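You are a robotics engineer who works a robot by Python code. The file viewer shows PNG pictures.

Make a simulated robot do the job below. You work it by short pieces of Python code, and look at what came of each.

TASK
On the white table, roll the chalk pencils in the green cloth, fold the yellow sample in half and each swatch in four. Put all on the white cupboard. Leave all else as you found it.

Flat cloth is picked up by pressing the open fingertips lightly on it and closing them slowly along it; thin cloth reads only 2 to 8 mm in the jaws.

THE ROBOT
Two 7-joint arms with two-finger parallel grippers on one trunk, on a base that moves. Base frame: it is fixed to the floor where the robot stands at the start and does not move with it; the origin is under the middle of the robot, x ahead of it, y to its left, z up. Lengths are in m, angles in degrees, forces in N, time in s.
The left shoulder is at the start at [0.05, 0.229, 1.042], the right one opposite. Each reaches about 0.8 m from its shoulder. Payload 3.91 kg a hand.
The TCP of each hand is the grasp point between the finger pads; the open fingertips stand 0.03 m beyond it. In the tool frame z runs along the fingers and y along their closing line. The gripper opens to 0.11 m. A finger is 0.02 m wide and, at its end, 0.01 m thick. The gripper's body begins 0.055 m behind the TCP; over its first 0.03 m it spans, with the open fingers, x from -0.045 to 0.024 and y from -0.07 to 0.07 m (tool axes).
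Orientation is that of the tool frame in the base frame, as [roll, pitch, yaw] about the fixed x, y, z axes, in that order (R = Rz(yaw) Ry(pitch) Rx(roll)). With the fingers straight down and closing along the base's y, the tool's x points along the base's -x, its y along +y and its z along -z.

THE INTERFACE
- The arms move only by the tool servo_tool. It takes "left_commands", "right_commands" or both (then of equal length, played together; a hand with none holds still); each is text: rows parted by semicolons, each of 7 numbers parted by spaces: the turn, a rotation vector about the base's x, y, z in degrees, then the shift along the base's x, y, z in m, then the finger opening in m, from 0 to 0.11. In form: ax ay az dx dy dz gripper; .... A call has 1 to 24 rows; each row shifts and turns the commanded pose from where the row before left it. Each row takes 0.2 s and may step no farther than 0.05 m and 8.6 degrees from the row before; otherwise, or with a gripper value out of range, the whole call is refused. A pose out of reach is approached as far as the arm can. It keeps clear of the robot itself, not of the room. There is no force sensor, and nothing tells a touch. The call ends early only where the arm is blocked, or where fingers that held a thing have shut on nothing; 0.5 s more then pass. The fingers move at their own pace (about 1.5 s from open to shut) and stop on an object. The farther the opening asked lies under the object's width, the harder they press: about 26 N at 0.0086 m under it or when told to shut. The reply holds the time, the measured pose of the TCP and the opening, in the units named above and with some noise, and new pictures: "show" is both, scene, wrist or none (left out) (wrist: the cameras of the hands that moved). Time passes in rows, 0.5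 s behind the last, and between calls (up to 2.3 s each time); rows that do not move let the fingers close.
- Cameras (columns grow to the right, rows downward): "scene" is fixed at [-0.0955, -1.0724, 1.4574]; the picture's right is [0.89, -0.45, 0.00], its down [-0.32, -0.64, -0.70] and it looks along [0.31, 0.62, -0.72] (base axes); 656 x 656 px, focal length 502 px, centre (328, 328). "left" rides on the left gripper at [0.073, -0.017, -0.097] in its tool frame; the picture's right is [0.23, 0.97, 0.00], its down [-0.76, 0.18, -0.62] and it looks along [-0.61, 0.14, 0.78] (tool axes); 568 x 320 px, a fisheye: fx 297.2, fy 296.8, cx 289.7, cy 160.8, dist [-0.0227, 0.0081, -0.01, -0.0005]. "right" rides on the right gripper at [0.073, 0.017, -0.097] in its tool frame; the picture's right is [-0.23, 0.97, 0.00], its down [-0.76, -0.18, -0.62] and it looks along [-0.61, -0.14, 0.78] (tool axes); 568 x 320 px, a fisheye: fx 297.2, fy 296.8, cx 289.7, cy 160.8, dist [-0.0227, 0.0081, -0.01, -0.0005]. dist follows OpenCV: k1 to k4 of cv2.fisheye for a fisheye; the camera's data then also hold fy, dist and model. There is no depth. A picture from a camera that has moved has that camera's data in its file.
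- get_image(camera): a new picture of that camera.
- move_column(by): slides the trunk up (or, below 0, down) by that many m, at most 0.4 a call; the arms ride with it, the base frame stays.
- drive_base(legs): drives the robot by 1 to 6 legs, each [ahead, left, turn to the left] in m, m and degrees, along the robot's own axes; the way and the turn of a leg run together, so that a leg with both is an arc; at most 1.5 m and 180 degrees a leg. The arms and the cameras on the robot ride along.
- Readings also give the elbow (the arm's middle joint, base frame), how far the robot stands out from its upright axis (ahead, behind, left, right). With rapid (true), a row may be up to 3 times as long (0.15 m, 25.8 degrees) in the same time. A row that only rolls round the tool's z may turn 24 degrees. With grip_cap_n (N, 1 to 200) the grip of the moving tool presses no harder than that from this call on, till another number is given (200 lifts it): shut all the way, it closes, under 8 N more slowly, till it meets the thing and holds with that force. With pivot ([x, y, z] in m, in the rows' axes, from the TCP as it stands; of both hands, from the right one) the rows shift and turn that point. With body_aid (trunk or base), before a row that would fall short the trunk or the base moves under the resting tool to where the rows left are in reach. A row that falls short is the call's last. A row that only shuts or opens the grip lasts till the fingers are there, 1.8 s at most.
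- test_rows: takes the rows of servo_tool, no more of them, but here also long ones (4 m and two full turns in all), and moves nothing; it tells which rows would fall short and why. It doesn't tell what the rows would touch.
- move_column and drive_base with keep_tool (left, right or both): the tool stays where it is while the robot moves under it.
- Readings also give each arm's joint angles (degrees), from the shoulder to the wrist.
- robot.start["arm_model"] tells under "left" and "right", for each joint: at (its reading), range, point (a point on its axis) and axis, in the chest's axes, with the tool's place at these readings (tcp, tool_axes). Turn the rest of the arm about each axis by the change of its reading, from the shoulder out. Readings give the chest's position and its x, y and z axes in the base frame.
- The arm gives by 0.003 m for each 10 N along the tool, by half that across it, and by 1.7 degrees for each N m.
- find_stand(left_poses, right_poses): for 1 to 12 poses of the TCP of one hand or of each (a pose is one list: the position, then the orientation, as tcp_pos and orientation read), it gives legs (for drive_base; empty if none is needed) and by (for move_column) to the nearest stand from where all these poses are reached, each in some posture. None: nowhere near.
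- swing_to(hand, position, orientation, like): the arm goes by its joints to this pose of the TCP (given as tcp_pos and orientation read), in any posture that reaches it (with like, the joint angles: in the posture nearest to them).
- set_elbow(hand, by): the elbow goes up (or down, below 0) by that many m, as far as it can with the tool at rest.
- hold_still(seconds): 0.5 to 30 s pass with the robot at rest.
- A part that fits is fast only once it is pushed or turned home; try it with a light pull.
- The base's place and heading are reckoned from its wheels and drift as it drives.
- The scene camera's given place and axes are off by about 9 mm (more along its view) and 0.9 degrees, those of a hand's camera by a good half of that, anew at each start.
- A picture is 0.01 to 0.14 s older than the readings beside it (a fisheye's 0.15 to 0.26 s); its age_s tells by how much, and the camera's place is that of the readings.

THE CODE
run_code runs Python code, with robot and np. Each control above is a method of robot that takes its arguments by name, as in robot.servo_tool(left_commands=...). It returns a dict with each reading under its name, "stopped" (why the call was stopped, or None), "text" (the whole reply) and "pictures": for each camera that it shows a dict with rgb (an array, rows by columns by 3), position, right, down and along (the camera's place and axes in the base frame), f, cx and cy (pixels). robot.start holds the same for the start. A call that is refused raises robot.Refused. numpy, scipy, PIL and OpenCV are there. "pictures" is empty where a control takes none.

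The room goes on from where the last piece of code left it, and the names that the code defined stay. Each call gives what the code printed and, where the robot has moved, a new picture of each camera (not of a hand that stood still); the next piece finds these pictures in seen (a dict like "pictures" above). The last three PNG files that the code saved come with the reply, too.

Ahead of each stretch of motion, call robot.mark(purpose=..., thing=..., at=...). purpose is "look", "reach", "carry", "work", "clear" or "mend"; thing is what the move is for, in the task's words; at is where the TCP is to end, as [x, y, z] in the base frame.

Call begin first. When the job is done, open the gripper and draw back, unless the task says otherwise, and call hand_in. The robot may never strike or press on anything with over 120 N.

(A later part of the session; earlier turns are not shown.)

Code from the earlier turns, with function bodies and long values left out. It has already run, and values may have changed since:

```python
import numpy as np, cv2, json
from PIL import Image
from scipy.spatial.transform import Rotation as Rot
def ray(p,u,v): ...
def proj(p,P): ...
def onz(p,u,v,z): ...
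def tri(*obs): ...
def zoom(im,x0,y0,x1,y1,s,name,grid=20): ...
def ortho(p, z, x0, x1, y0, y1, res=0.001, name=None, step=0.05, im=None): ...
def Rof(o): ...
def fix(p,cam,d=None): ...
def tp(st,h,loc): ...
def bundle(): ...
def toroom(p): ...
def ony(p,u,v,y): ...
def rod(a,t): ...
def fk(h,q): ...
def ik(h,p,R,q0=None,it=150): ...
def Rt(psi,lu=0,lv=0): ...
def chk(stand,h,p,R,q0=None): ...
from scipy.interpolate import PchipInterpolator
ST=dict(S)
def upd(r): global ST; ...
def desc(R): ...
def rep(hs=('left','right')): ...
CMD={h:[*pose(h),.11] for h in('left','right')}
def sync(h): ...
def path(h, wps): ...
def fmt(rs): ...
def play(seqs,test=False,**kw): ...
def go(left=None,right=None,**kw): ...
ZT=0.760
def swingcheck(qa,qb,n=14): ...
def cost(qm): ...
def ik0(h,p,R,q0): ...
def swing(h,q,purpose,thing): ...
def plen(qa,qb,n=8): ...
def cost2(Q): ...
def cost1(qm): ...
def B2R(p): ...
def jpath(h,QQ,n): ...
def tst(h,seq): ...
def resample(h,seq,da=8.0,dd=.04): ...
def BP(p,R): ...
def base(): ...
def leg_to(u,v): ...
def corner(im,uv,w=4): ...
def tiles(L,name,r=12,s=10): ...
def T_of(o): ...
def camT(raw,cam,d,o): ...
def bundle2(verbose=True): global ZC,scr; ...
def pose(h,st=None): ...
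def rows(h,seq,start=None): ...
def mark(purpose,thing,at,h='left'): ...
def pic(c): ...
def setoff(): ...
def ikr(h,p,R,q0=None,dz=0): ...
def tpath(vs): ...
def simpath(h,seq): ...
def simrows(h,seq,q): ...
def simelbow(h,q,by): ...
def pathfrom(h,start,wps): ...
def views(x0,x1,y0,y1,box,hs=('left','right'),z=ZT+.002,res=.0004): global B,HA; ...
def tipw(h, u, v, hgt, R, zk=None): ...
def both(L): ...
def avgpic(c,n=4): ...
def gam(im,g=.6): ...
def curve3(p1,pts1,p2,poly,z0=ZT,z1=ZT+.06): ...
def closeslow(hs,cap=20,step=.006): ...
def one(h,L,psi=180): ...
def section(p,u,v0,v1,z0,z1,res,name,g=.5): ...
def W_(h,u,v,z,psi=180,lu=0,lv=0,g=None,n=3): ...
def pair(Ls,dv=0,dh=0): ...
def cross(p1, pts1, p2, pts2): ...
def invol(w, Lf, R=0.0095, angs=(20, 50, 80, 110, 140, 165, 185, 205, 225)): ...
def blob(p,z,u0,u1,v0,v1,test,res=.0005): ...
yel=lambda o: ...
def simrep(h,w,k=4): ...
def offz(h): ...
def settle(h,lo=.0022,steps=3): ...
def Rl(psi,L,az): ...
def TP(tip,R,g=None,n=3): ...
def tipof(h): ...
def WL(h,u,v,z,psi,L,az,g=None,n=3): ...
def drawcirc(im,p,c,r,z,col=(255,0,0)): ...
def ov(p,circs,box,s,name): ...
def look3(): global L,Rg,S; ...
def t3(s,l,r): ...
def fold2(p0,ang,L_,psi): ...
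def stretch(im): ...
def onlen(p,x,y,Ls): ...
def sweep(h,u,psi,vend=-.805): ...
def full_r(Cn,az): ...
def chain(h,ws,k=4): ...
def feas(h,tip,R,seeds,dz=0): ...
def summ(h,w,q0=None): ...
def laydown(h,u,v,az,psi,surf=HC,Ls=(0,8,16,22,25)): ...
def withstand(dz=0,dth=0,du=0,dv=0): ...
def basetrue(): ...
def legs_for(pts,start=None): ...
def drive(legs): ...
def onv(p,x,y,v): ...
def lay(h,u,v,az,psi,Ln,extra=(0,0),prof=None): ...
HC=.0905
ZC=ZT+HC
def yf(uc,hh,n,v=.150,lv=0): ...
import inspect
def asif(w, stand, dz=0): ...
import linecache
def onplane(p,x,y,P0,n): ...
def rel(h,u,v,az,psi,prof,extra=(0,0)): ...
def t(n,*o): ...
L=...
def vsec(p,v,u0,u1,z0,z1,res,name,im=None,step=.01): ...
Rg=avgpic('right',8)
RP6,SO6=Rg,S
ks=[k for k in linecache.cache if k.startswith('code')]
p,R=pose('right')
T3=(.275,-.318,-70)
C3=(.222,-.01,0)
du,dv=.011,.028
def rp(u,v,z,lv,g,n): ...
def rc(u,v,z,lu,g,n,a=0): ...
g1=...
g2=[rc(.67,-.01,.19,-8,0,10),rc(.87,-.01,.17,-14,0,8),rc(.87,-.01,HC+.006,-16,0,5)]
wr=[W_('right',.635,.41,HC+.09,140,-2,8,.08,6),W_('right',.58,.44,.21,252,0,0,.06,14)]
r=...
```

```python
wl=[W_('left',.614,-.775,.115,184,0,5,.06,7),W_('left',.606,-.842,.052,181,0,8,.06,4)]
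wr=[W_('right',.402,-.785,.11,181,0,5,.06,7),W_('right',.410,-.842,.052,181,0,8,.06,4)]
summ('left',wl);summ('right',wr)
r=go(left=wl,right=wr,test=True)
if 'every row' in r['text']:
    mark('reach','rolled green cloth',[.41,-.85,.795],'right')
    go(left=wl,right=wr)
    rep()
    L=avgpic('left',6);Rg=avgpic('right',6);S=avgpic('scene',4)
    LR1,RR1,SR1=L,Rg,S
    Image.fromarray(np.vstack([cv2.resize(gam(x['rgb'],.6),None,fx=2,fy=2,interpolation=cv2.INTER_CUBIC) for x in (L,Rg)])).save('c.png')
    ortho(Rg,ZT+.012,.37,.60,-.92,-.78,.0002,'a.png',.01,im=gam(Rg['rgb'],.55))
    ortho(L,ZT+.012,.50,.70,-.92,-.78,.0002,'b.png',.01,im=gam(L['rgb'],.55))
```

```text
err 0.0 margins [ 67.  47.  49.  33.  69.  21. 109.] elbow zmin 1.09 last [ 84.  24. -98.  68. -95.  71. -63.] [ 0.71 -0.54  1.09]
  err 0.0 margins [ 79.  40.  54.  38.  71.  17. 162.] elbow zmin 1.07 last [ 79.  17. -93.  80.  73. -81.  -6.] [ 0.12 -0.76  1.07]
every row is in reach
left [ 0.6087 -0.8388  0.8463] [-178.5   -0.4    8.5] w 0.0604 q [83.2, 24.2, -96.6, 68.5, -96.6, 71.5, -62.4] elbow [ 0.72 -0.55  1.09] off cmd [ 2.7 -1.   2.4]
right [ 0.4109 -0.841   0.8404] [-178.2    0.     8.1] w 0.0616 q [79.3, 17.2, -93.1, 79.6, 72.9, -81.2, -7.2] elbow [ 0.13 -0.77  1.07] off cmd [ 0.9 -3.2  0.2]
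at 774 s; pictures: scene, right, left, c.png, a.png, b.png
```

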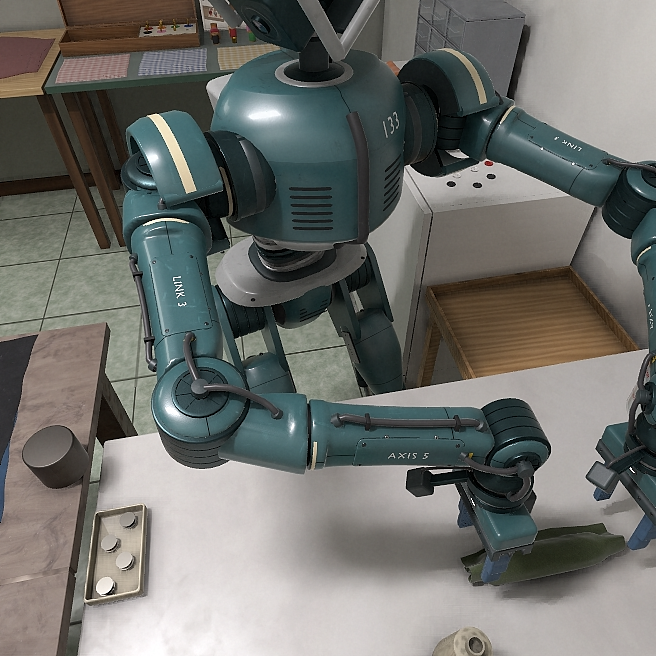

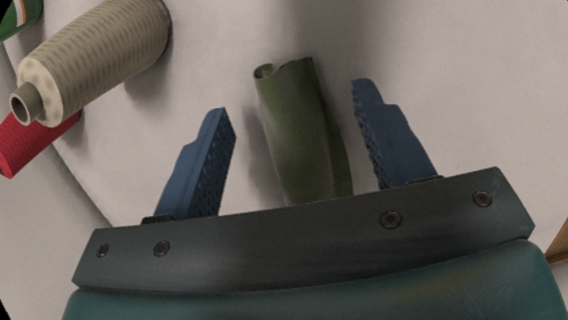

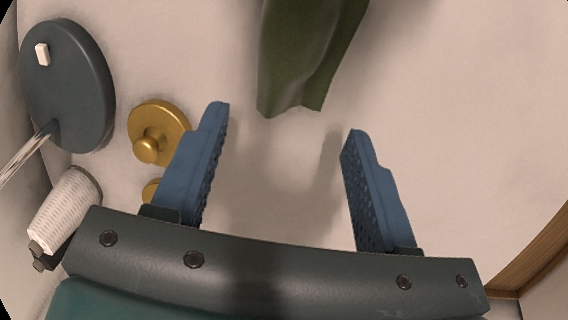

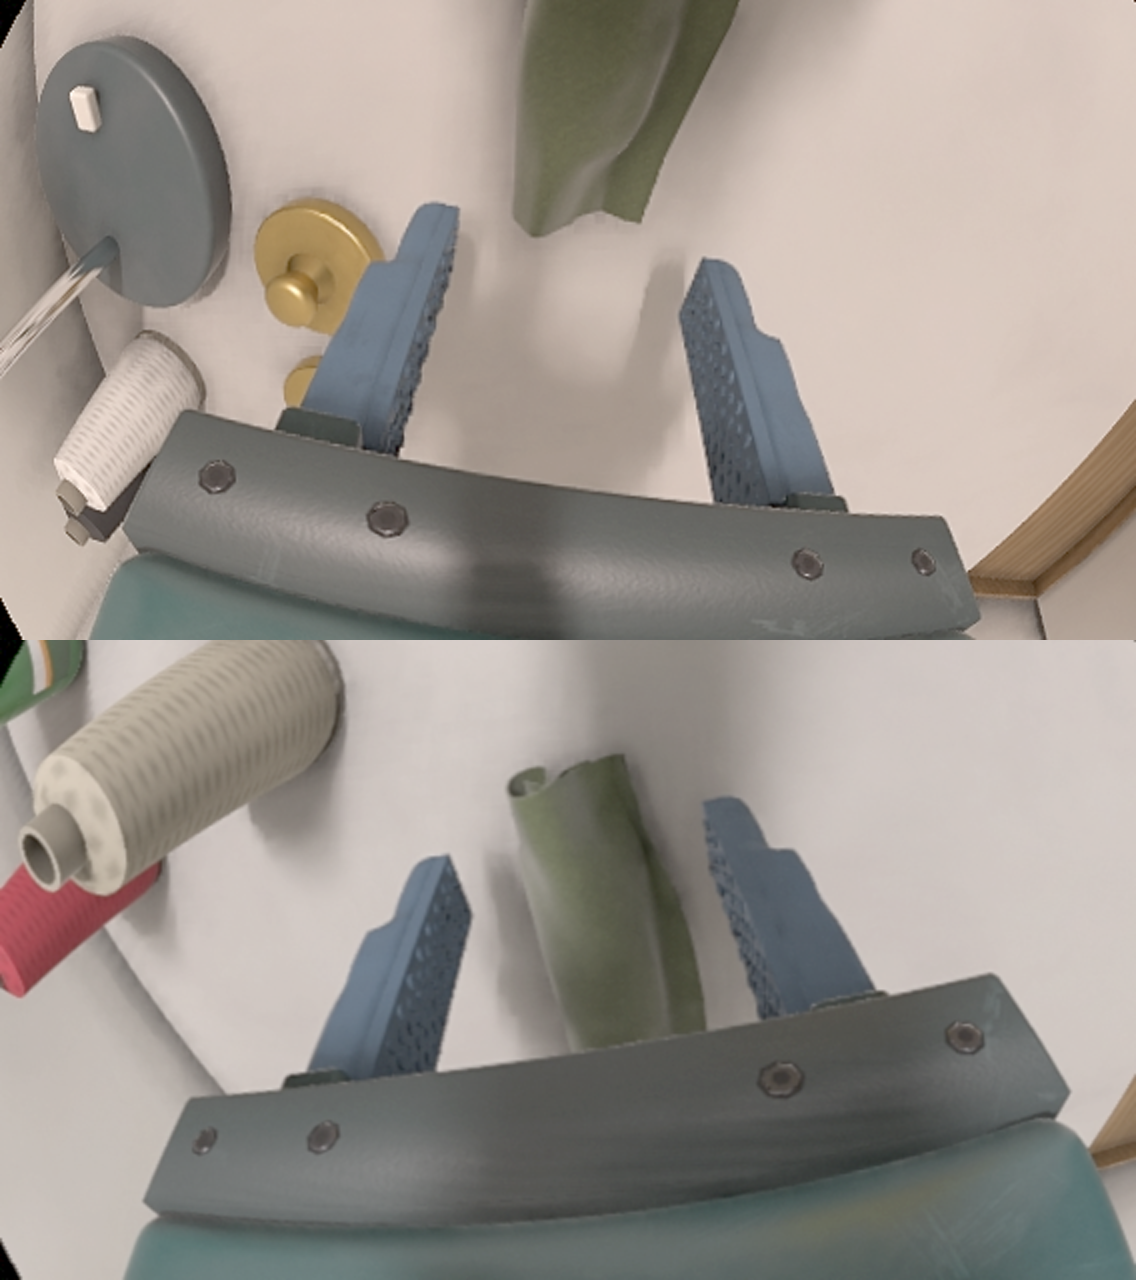

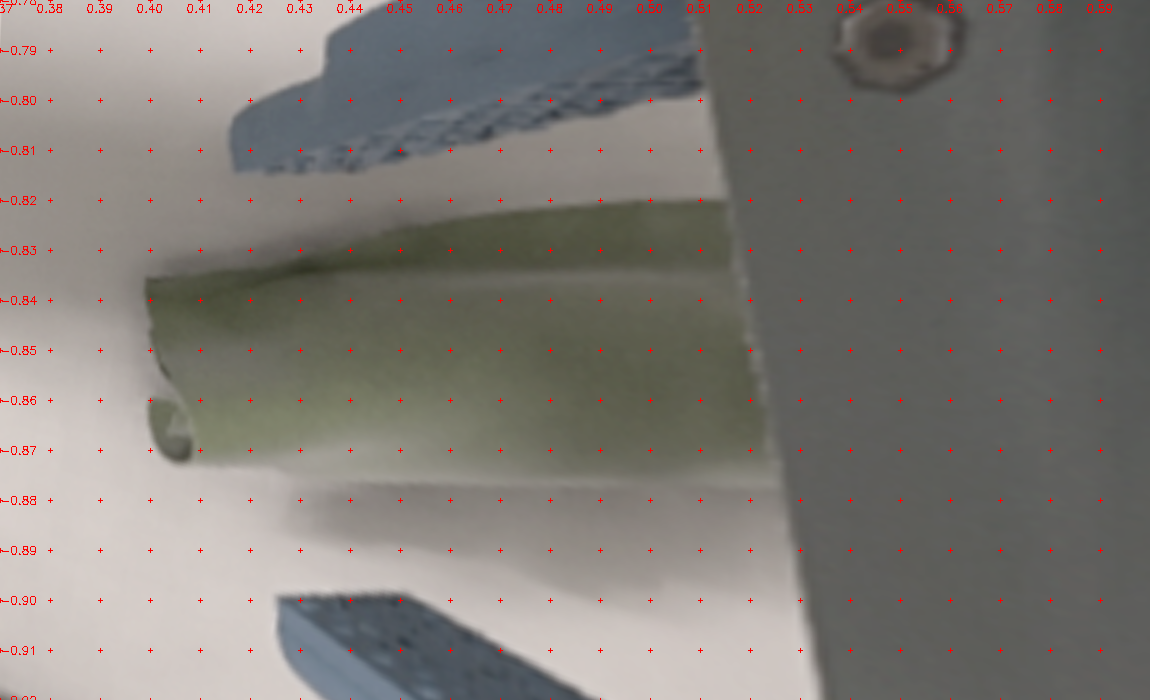

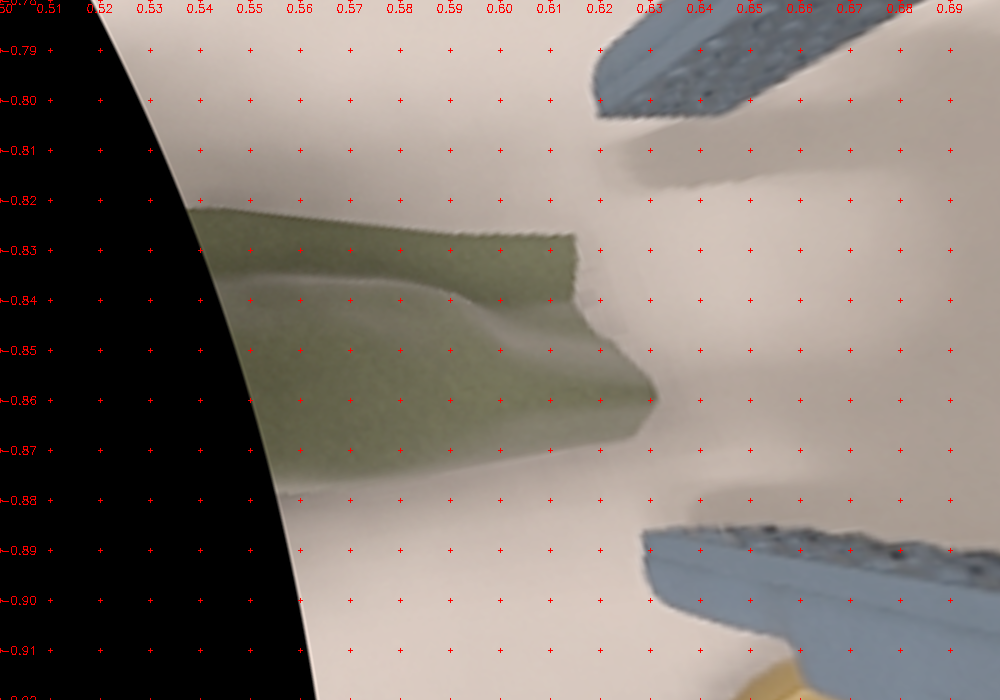

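```python
wl=[W_('left',.603,-.850,.025,181,0,6,.06,2),W_('left',.6025,-.851,.0045,181,0,5,.06,3)]
wr=[W_('right',.4085,-.850,.026,180.5,0,6,.06,2),W_('right',.4085,-.851,.0065,180.5,0,5,.06,3)]
go(left=wl,right=wr);rep()
ok=offz('left')<.0055 and offz('right')<.003
if ok:
    closeslow(['left','right'],cap=15,step=.007);rep()
L=avgpic('left',4);Rg=avgpic('right',4);S=avgpic('scene',4)
zoom(gam(Rg['rgb'],.5),150,20,410,220,4,'a.png',10)
zoom(gam(L['rgb'],.5),150,0,410,180,4,'b.png',10)
zoom(gam(S['rgb'],.6),440,490,656,620,5,'c.png',10)
```

```text
left [ 0.605  -0.8498  0.7991] [-178.8   -0.2    5.5] w 0.0604 q [78.5, 17.8, -97.2, 56.7, -95.6, 70.0, -68.2] elbow [ 0.7  -0.56  1.07] off cmd [ 2.5 -1.4  2.5]
right [ 0.4096 -0.851   0.7944] [-178.7    0.1    5.2] w 0.0616 q [74.6, 15.2, -93.4, 71.5, 72.8, -77.5, -12.2] elbow [ 0.14 -0.77  1.05] off cmd [ 1.1 -2.6 -0.5]
left [ 0.6054 -0.8495  0.8006] [-178.8   -0.2    5.6] w 0.0042 q [78.6, 18.0, -97.2, 57.0, -95.6, 70.0, -68.1] elbow [ 0.7  -0.56  1.07] off cmd [ 2.9 -1.1  4. ]
right [ 0.4101 -0.8507  0.7949] [-178.6    0.1    5.2] w 0.0042 q [74.6, 15.2, -93.3, 71.6, 72.8, -77.5, -12.2] elbow [ 0.14 -0.77  1.05] off cmd [ 1.6 -2.3  0. ]
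at 785 s; pictures: scene, right, left, a.png, b.png, c.png
```

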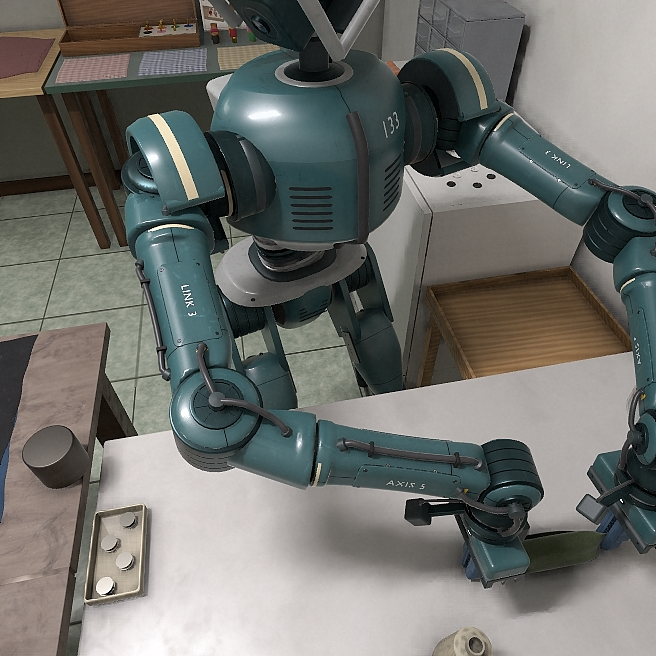

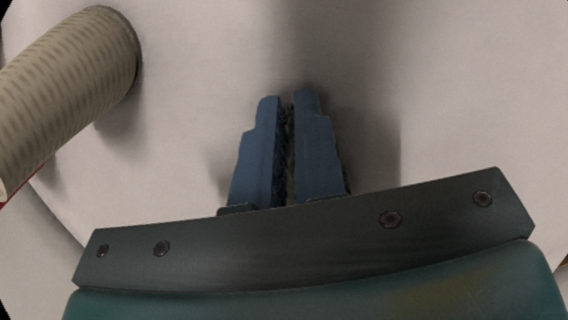

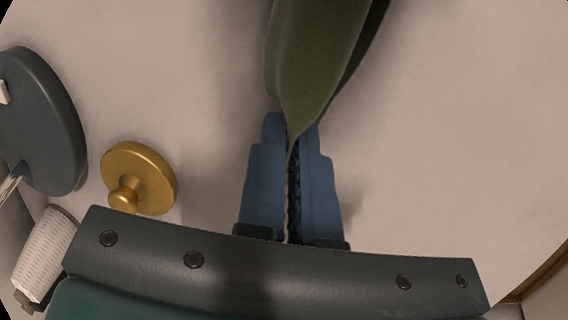

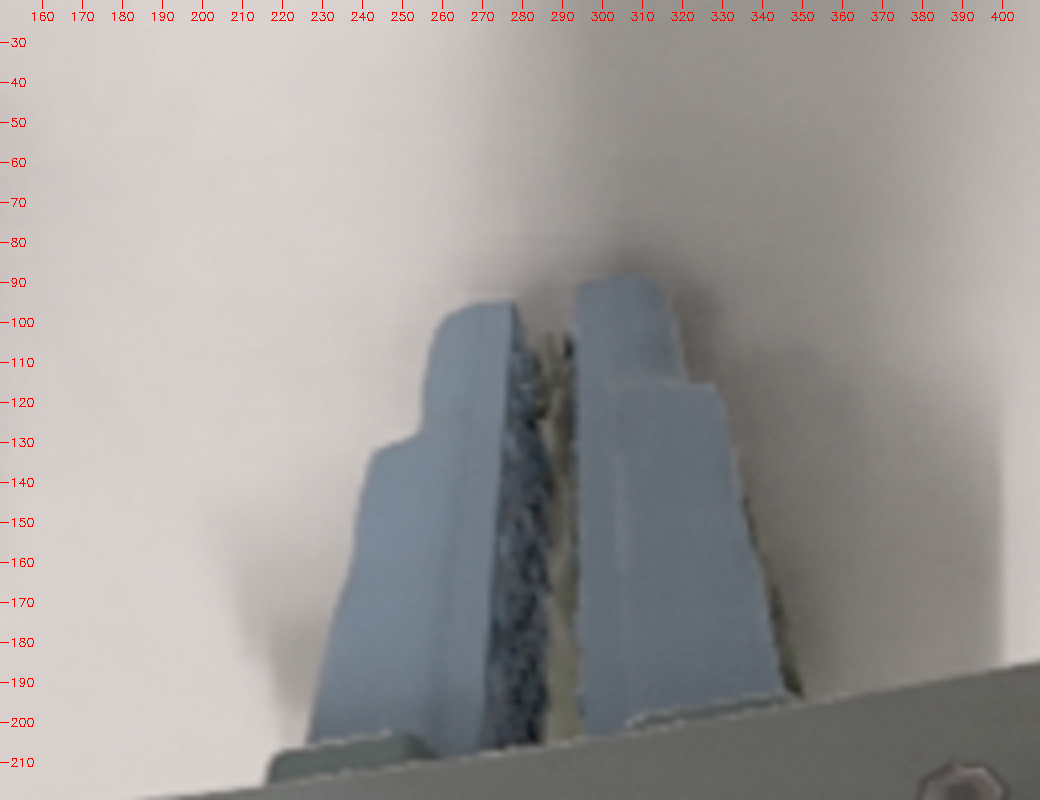

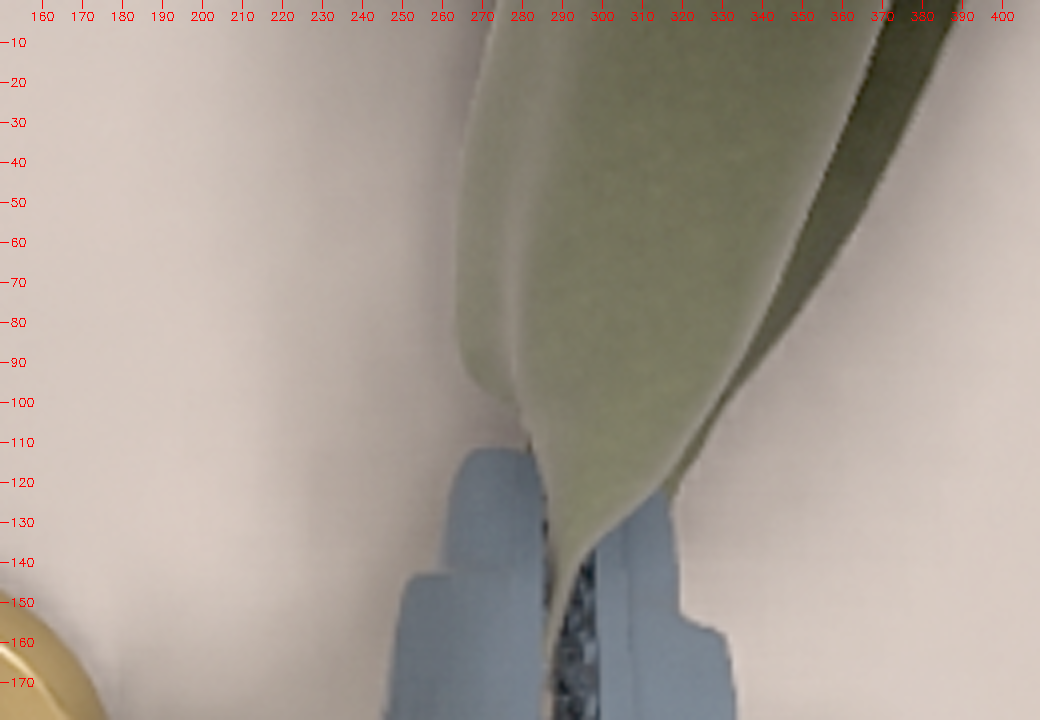

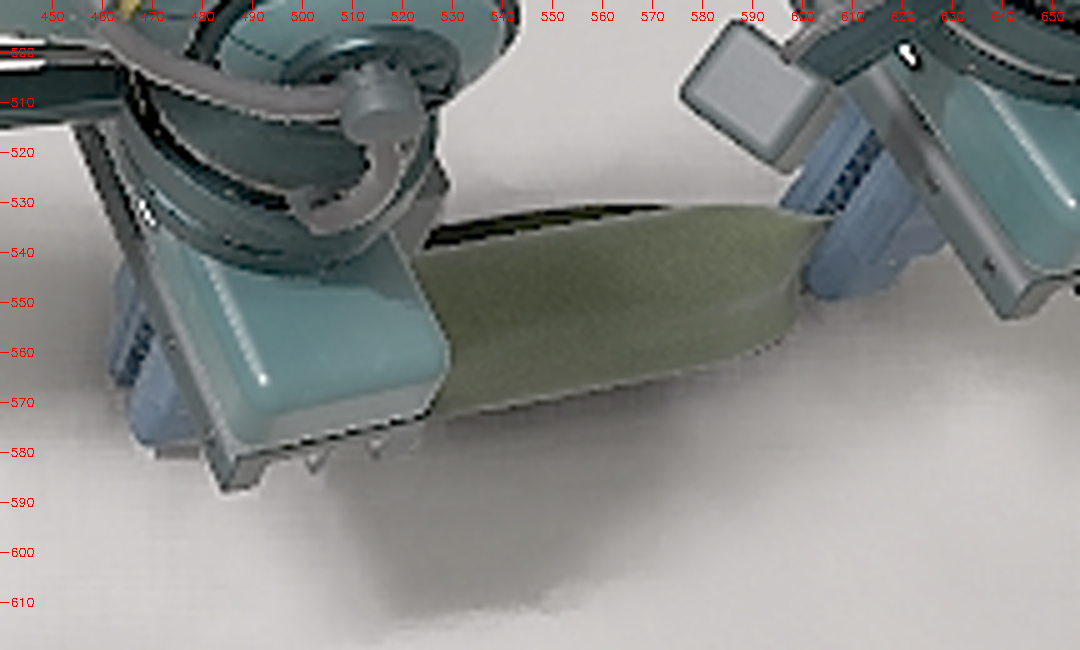

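```python
def pairframe():
    tl=CMD['left'][0]+CMD['left'][1][:,2]*.03;tr=CMD['right'][0]+CMD['right'][1][:,2]*.03
    c=(tl+tr)/2;ax=(tl-tr);ax[2]=0;ax/=np.linalg.norm(ax);return c,ax
def rigid(wps,test=False,**kw):
    # wps: (centre xyz, yaw change, turn about the roll's axis (right->left), rows), from the present state
    c0,ax=pairframe();T=[0];X=[np.r_[c0,0,0]]
    for c,a,l,n in wps: T.append(T[-1]+n);X.append(np.r_[c,a,l])
    Y=PchipInterpolator([-1]+T+[T[-1]+1],[X[0]]+X+[X[-1]])(np.arange(1,T[-1]+1))
    seqs={h:[] for h in('left','right')}
    for y in Y:
        Q=(Rot.from_euler('z',y[3],degrees=True)*Rot.from_rotvec(ax*np.radians(y[4]))).as_matrix()
        for h in seqs: seqs[h].append((y[:3]+Q@(CMD[h][0]-c0),Q@CMD[h][1],CMD[h][2]))
    return play(seqs,test=test,**kw)
c0,ax=pairframe();print(c0,ax)
mark('carry','rolled green cloth',[.41,-.83,.84],'right')
rigid([(c0+[0,.002,.015],0,0,2),(c0+[0,.02,.045],0,-1,3)])
rep()
L=avgpic('left',4);Rg=avgpic('right',4);S=avgpic('scene',4)
zoom(gam(Rg['rgb'],.5),150,20,410,220,4,'a.png',10)
zoom(gam(L['rgb'],.5),150,0,410,180,4,'b.png',10)
zoom(gam(S['rgb'],.6),440,470,656,600,5,'c.png',10)
```

```text
[ 0.5055 -0.851   0.7658] [1. 0. 0.]
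left [ 0.6059 -0.8288  0.8449] [-178.9   -0.1    6.1] w 0.0042 q [84.0, 24.4, -98.1, 69.5, -94.4, 72.7, -62.5] elbow [ 0.73 -0.55  1.1 ] off cmd [ 3.4 -0.9  3.3]
right [ 0.4102 -0.8309  0.8392] [-178.7   -0.     6.2] w 0.0046 q [79.1, 17.5, -92.9, 80.8, 74.4, -81.7, -6.3] elbow [ 0.13 -0.77  1.07] off cmd [ 1.7 -3.  -0.6]
at 786 s; pictures: scene, right, left, a.png, b.png, c.png
```

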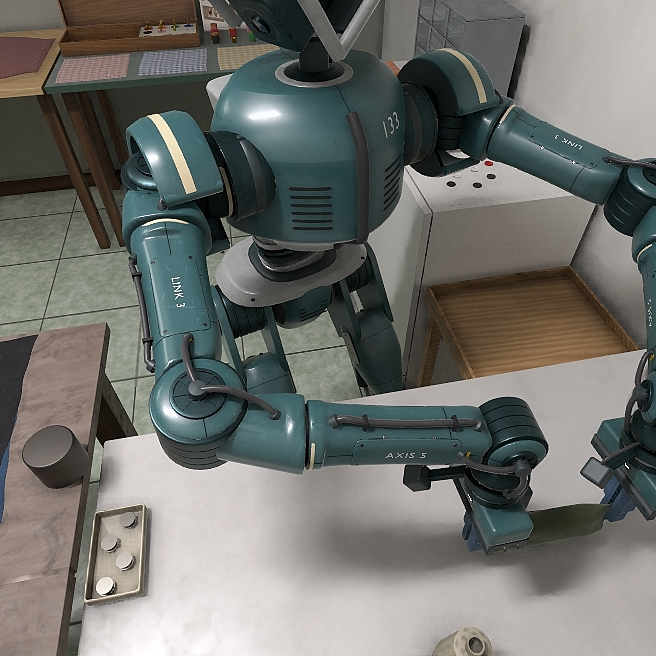

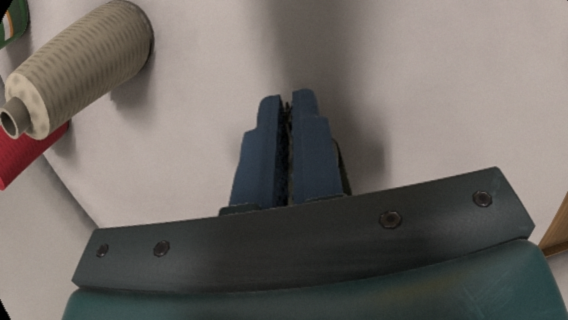

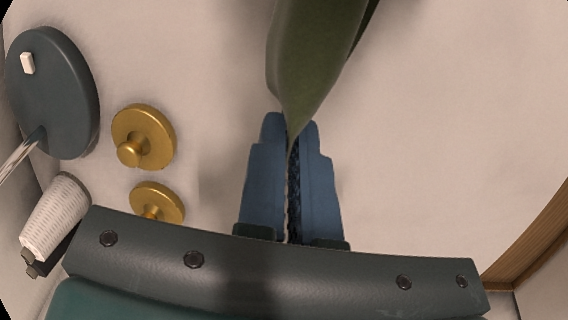

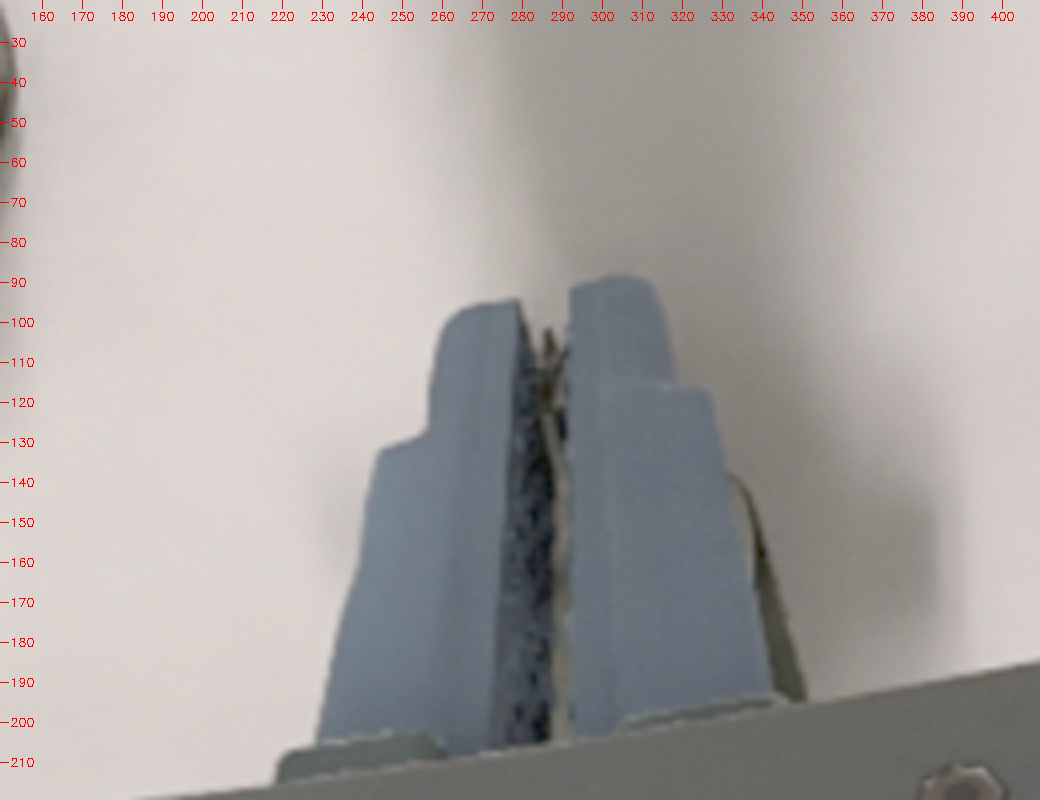

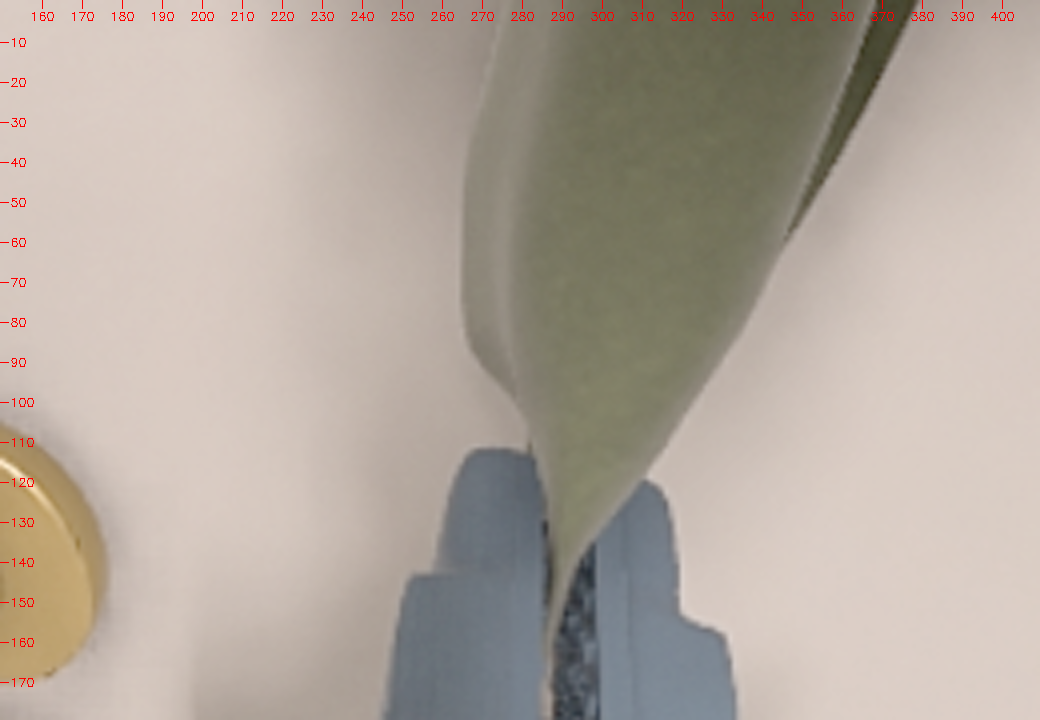

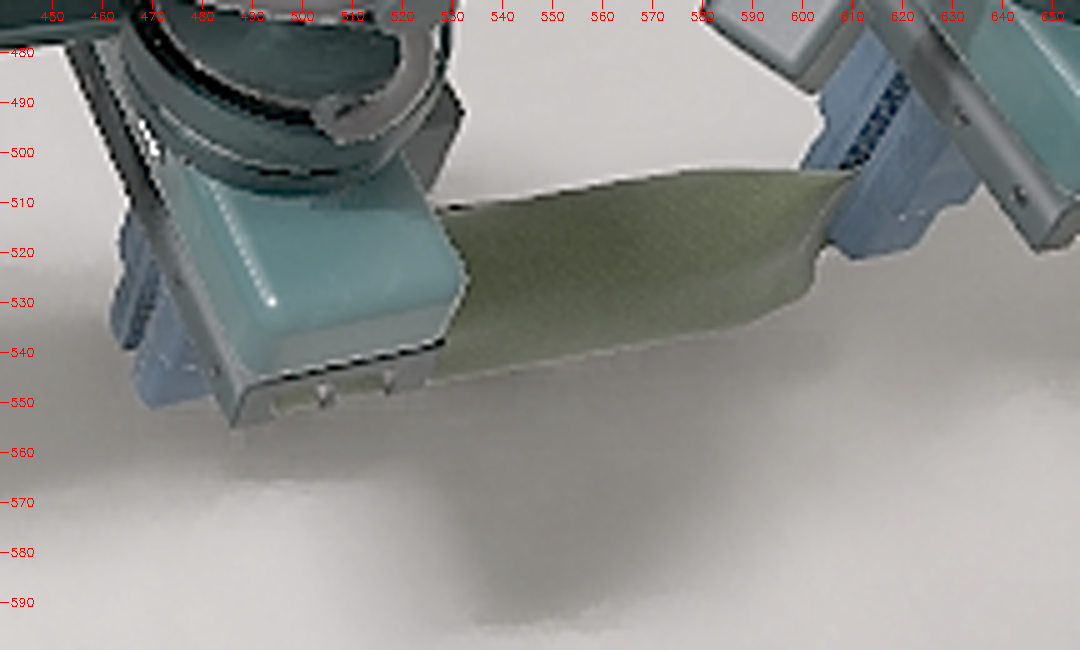

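```python
wps=[(np.array([.49,-.79,.855]),6,0,4),(np.array([.45,-.748,.95]),20,0,7)]
r=rigid(wps,test=True)
if 'every row' in r['text']:
    mark('carry','rolled green cloth',[.87,-.105,.885],'right')
    rigid(wps);rep()
    if min(ST['left_gripper_width'],ST['right_gripper_width'])>.003:
        r=drive(legs_for([(.19,-.09,-70),(.215,-.02,0)]))
        rep()
        look3()
        Image.fromarray(np.vstack([cv2.resize(gam(x['rgb'],.8),None,fx=2,fy=2,interpolation=cv2.INTER_CUBIC) for x in (L,Rg)])).save('c.png')
        ortho(Rg,ZC,.52,1.0,-.22,.30,.0006,'a.png',.02);ortho(L,ZC,.52,1.0,-.22,.34,.0006,'b.png',.02)
```

```text
every row is in reach
left [ 0.5431 -0.7127  0.9845] [-158.6   -2.5    6. ] w 0.0042 q [99.1, 35.8, -92.9, 107.2, -88.5, 88.3, -17.3] elbow [ 0.77 -0.5   1.17] off cmd [ 3.  -0.9  3.8]
right [ 0.3597 -0.7811  0.9792] [-159.    -1.9    5.7] w 0.0042 q [91.8, 29.5, -85.2, 103.8, 87.0, -93.7, -16.9] elbow [ 0.06 -0.78  1.14] off cmd [ 1.9 -2.8  0.2]
None (np.float64(0.22059406027021108), np.float64(-0.011750843038591773), np.float64(-0.1390496746756188)) [0.5, 0.3, 0.45, 0.42]
left [0.6662 0.1054 0.984 ] [-88.8  -6.5  -0.3] w 0.0042 q [99.0, 35.8, -92.9, 107.2, -88.6, 88.3, -17.4] elbow [0.54 0.37 1.17] off cmd [1.8 2.5 3.8]
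right [ 0.6706 -0.093   0.9787] [-89.1  -6.    0.3] w 0.0042 q [91.8, 29.5, -85.3, 103.9, 87.0, -93.7, -16.8] elbow [ 0.56 -0.39  1.14] off cmd [3.3 0.9 0.2]
at 820 s; pictures: scene, right, left, c.png, a.png, b.png
```

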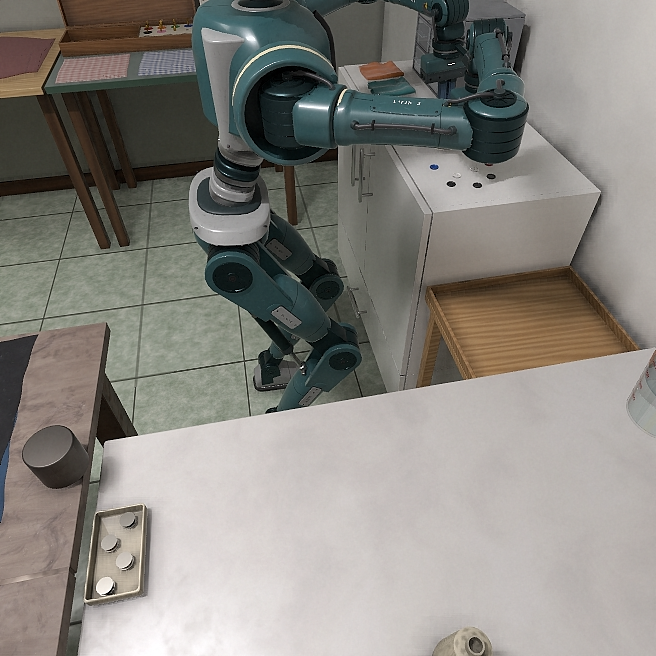

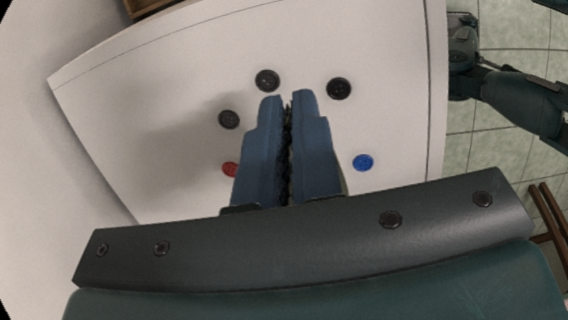

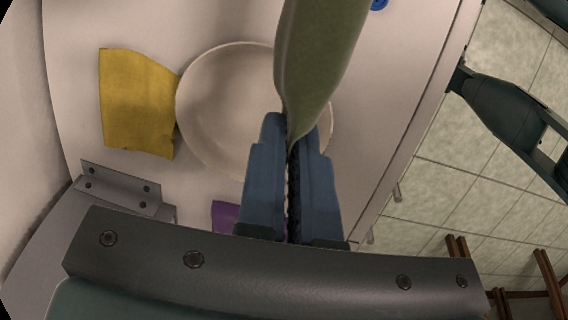

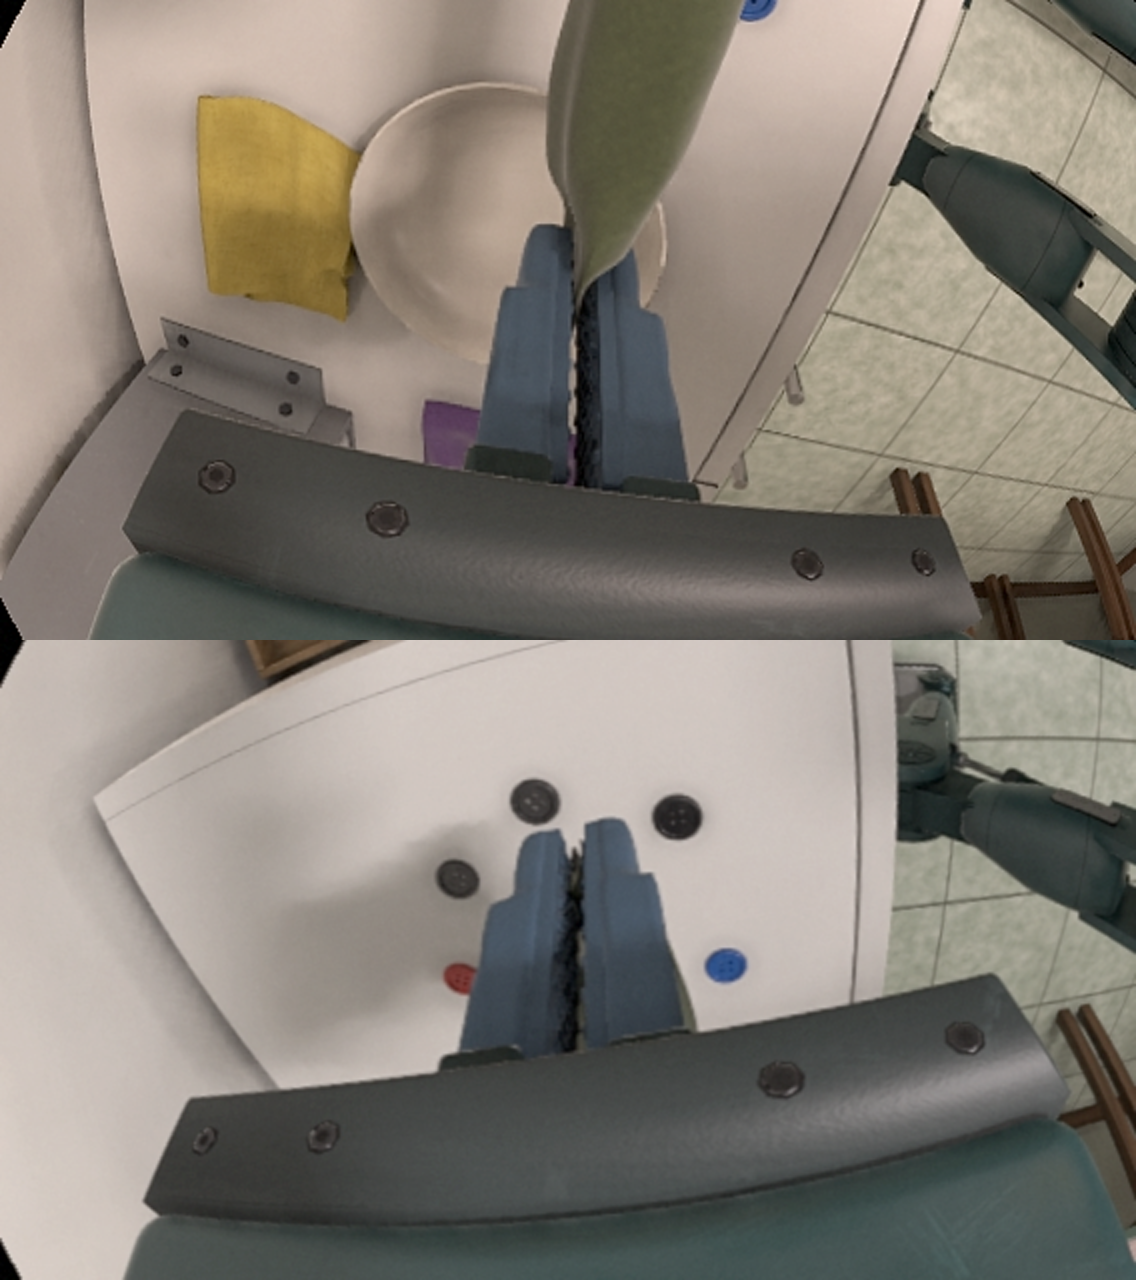

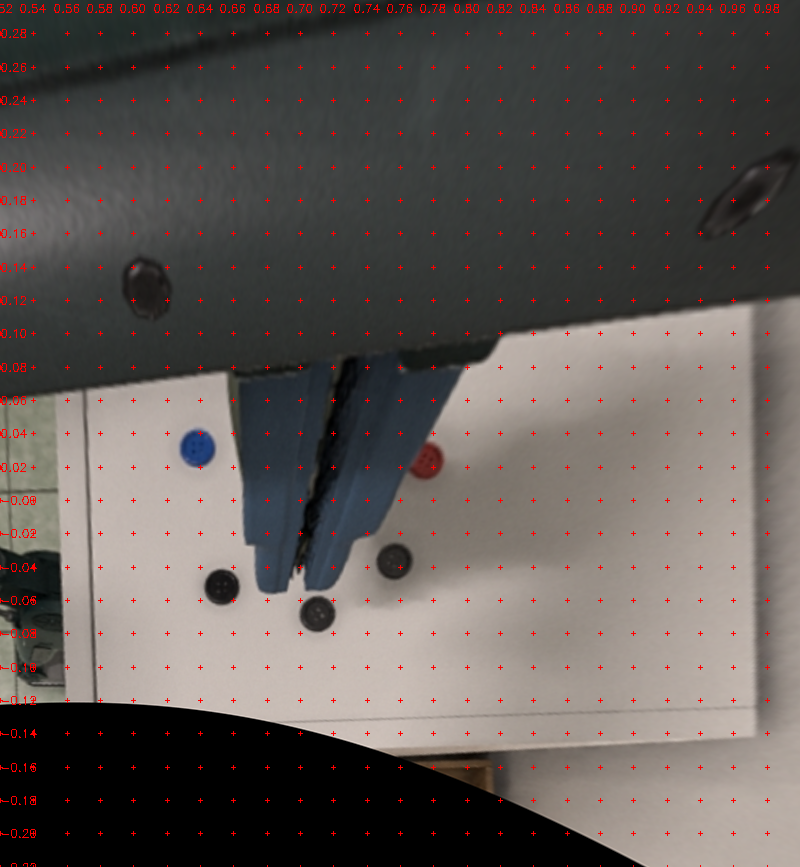

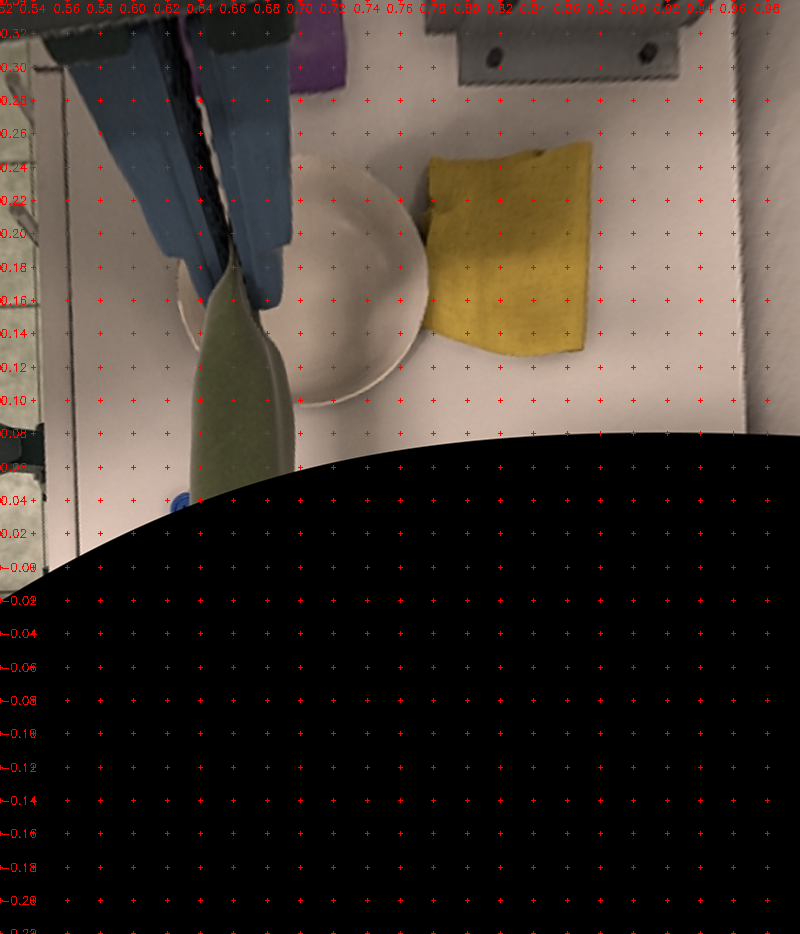

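```python
c0,ax=pairframe();print(c0,ax,CMD['left'][0]-CMD['right'][0])
wps=[(np.array([.79,-.004,.935]),0,-5,5),(np.array([.848,-.007,.893]),0,-8,4),(np.array([.860,-.007,.870]),0,-9,2),(np.array([.866,-.007,.8575]),0,-9,3)]
r=rigid(wps,test=True)
if 'every row' in r['text']:
    mark('carry','rolled green cloth',[.86,-.105,.885],'right')
    rigid(wps);rep()
    look3()
    Image.fromarray(np.vstack([cv2.resize(gam(x['rgb'],.7),None,fx=2,fy=2,interpolation=cv2.INTER_CUBIC) for x in (L,Rg)])).save('c.png')
    zoom(gam(S['rgb'],.7),470,90,610,210,8,'b.png',10)
```

```text
[0.669  0.0045 0.9495] [-0.0148  0.9999  0.    ] [-0.0029  0.1967  0.0017]
every row is in reach
left [0.858  0.0938 0.8911] [-88.5 -15.6  -0.6] w 0.0042 q [87.3, 14.8, -96.2, 57.1, -99.9, 71.9, -43.6] elbow [0.58 0.27 1.11] off cmd [1.3 2.5 3.7]
right [ 0.8633 -0.1047  0.8857] [-89.  -15.    0.3] w 0.0042 q [83.5, 12.6, -89.5, 54.0, 74.9, -74.7, -47.6] elbow [ 0.59 -0.3   1.09] off cmd [3.5 0.7 0.1]
at 826 s; pictures: scene, right, left, c.png, b.png
```

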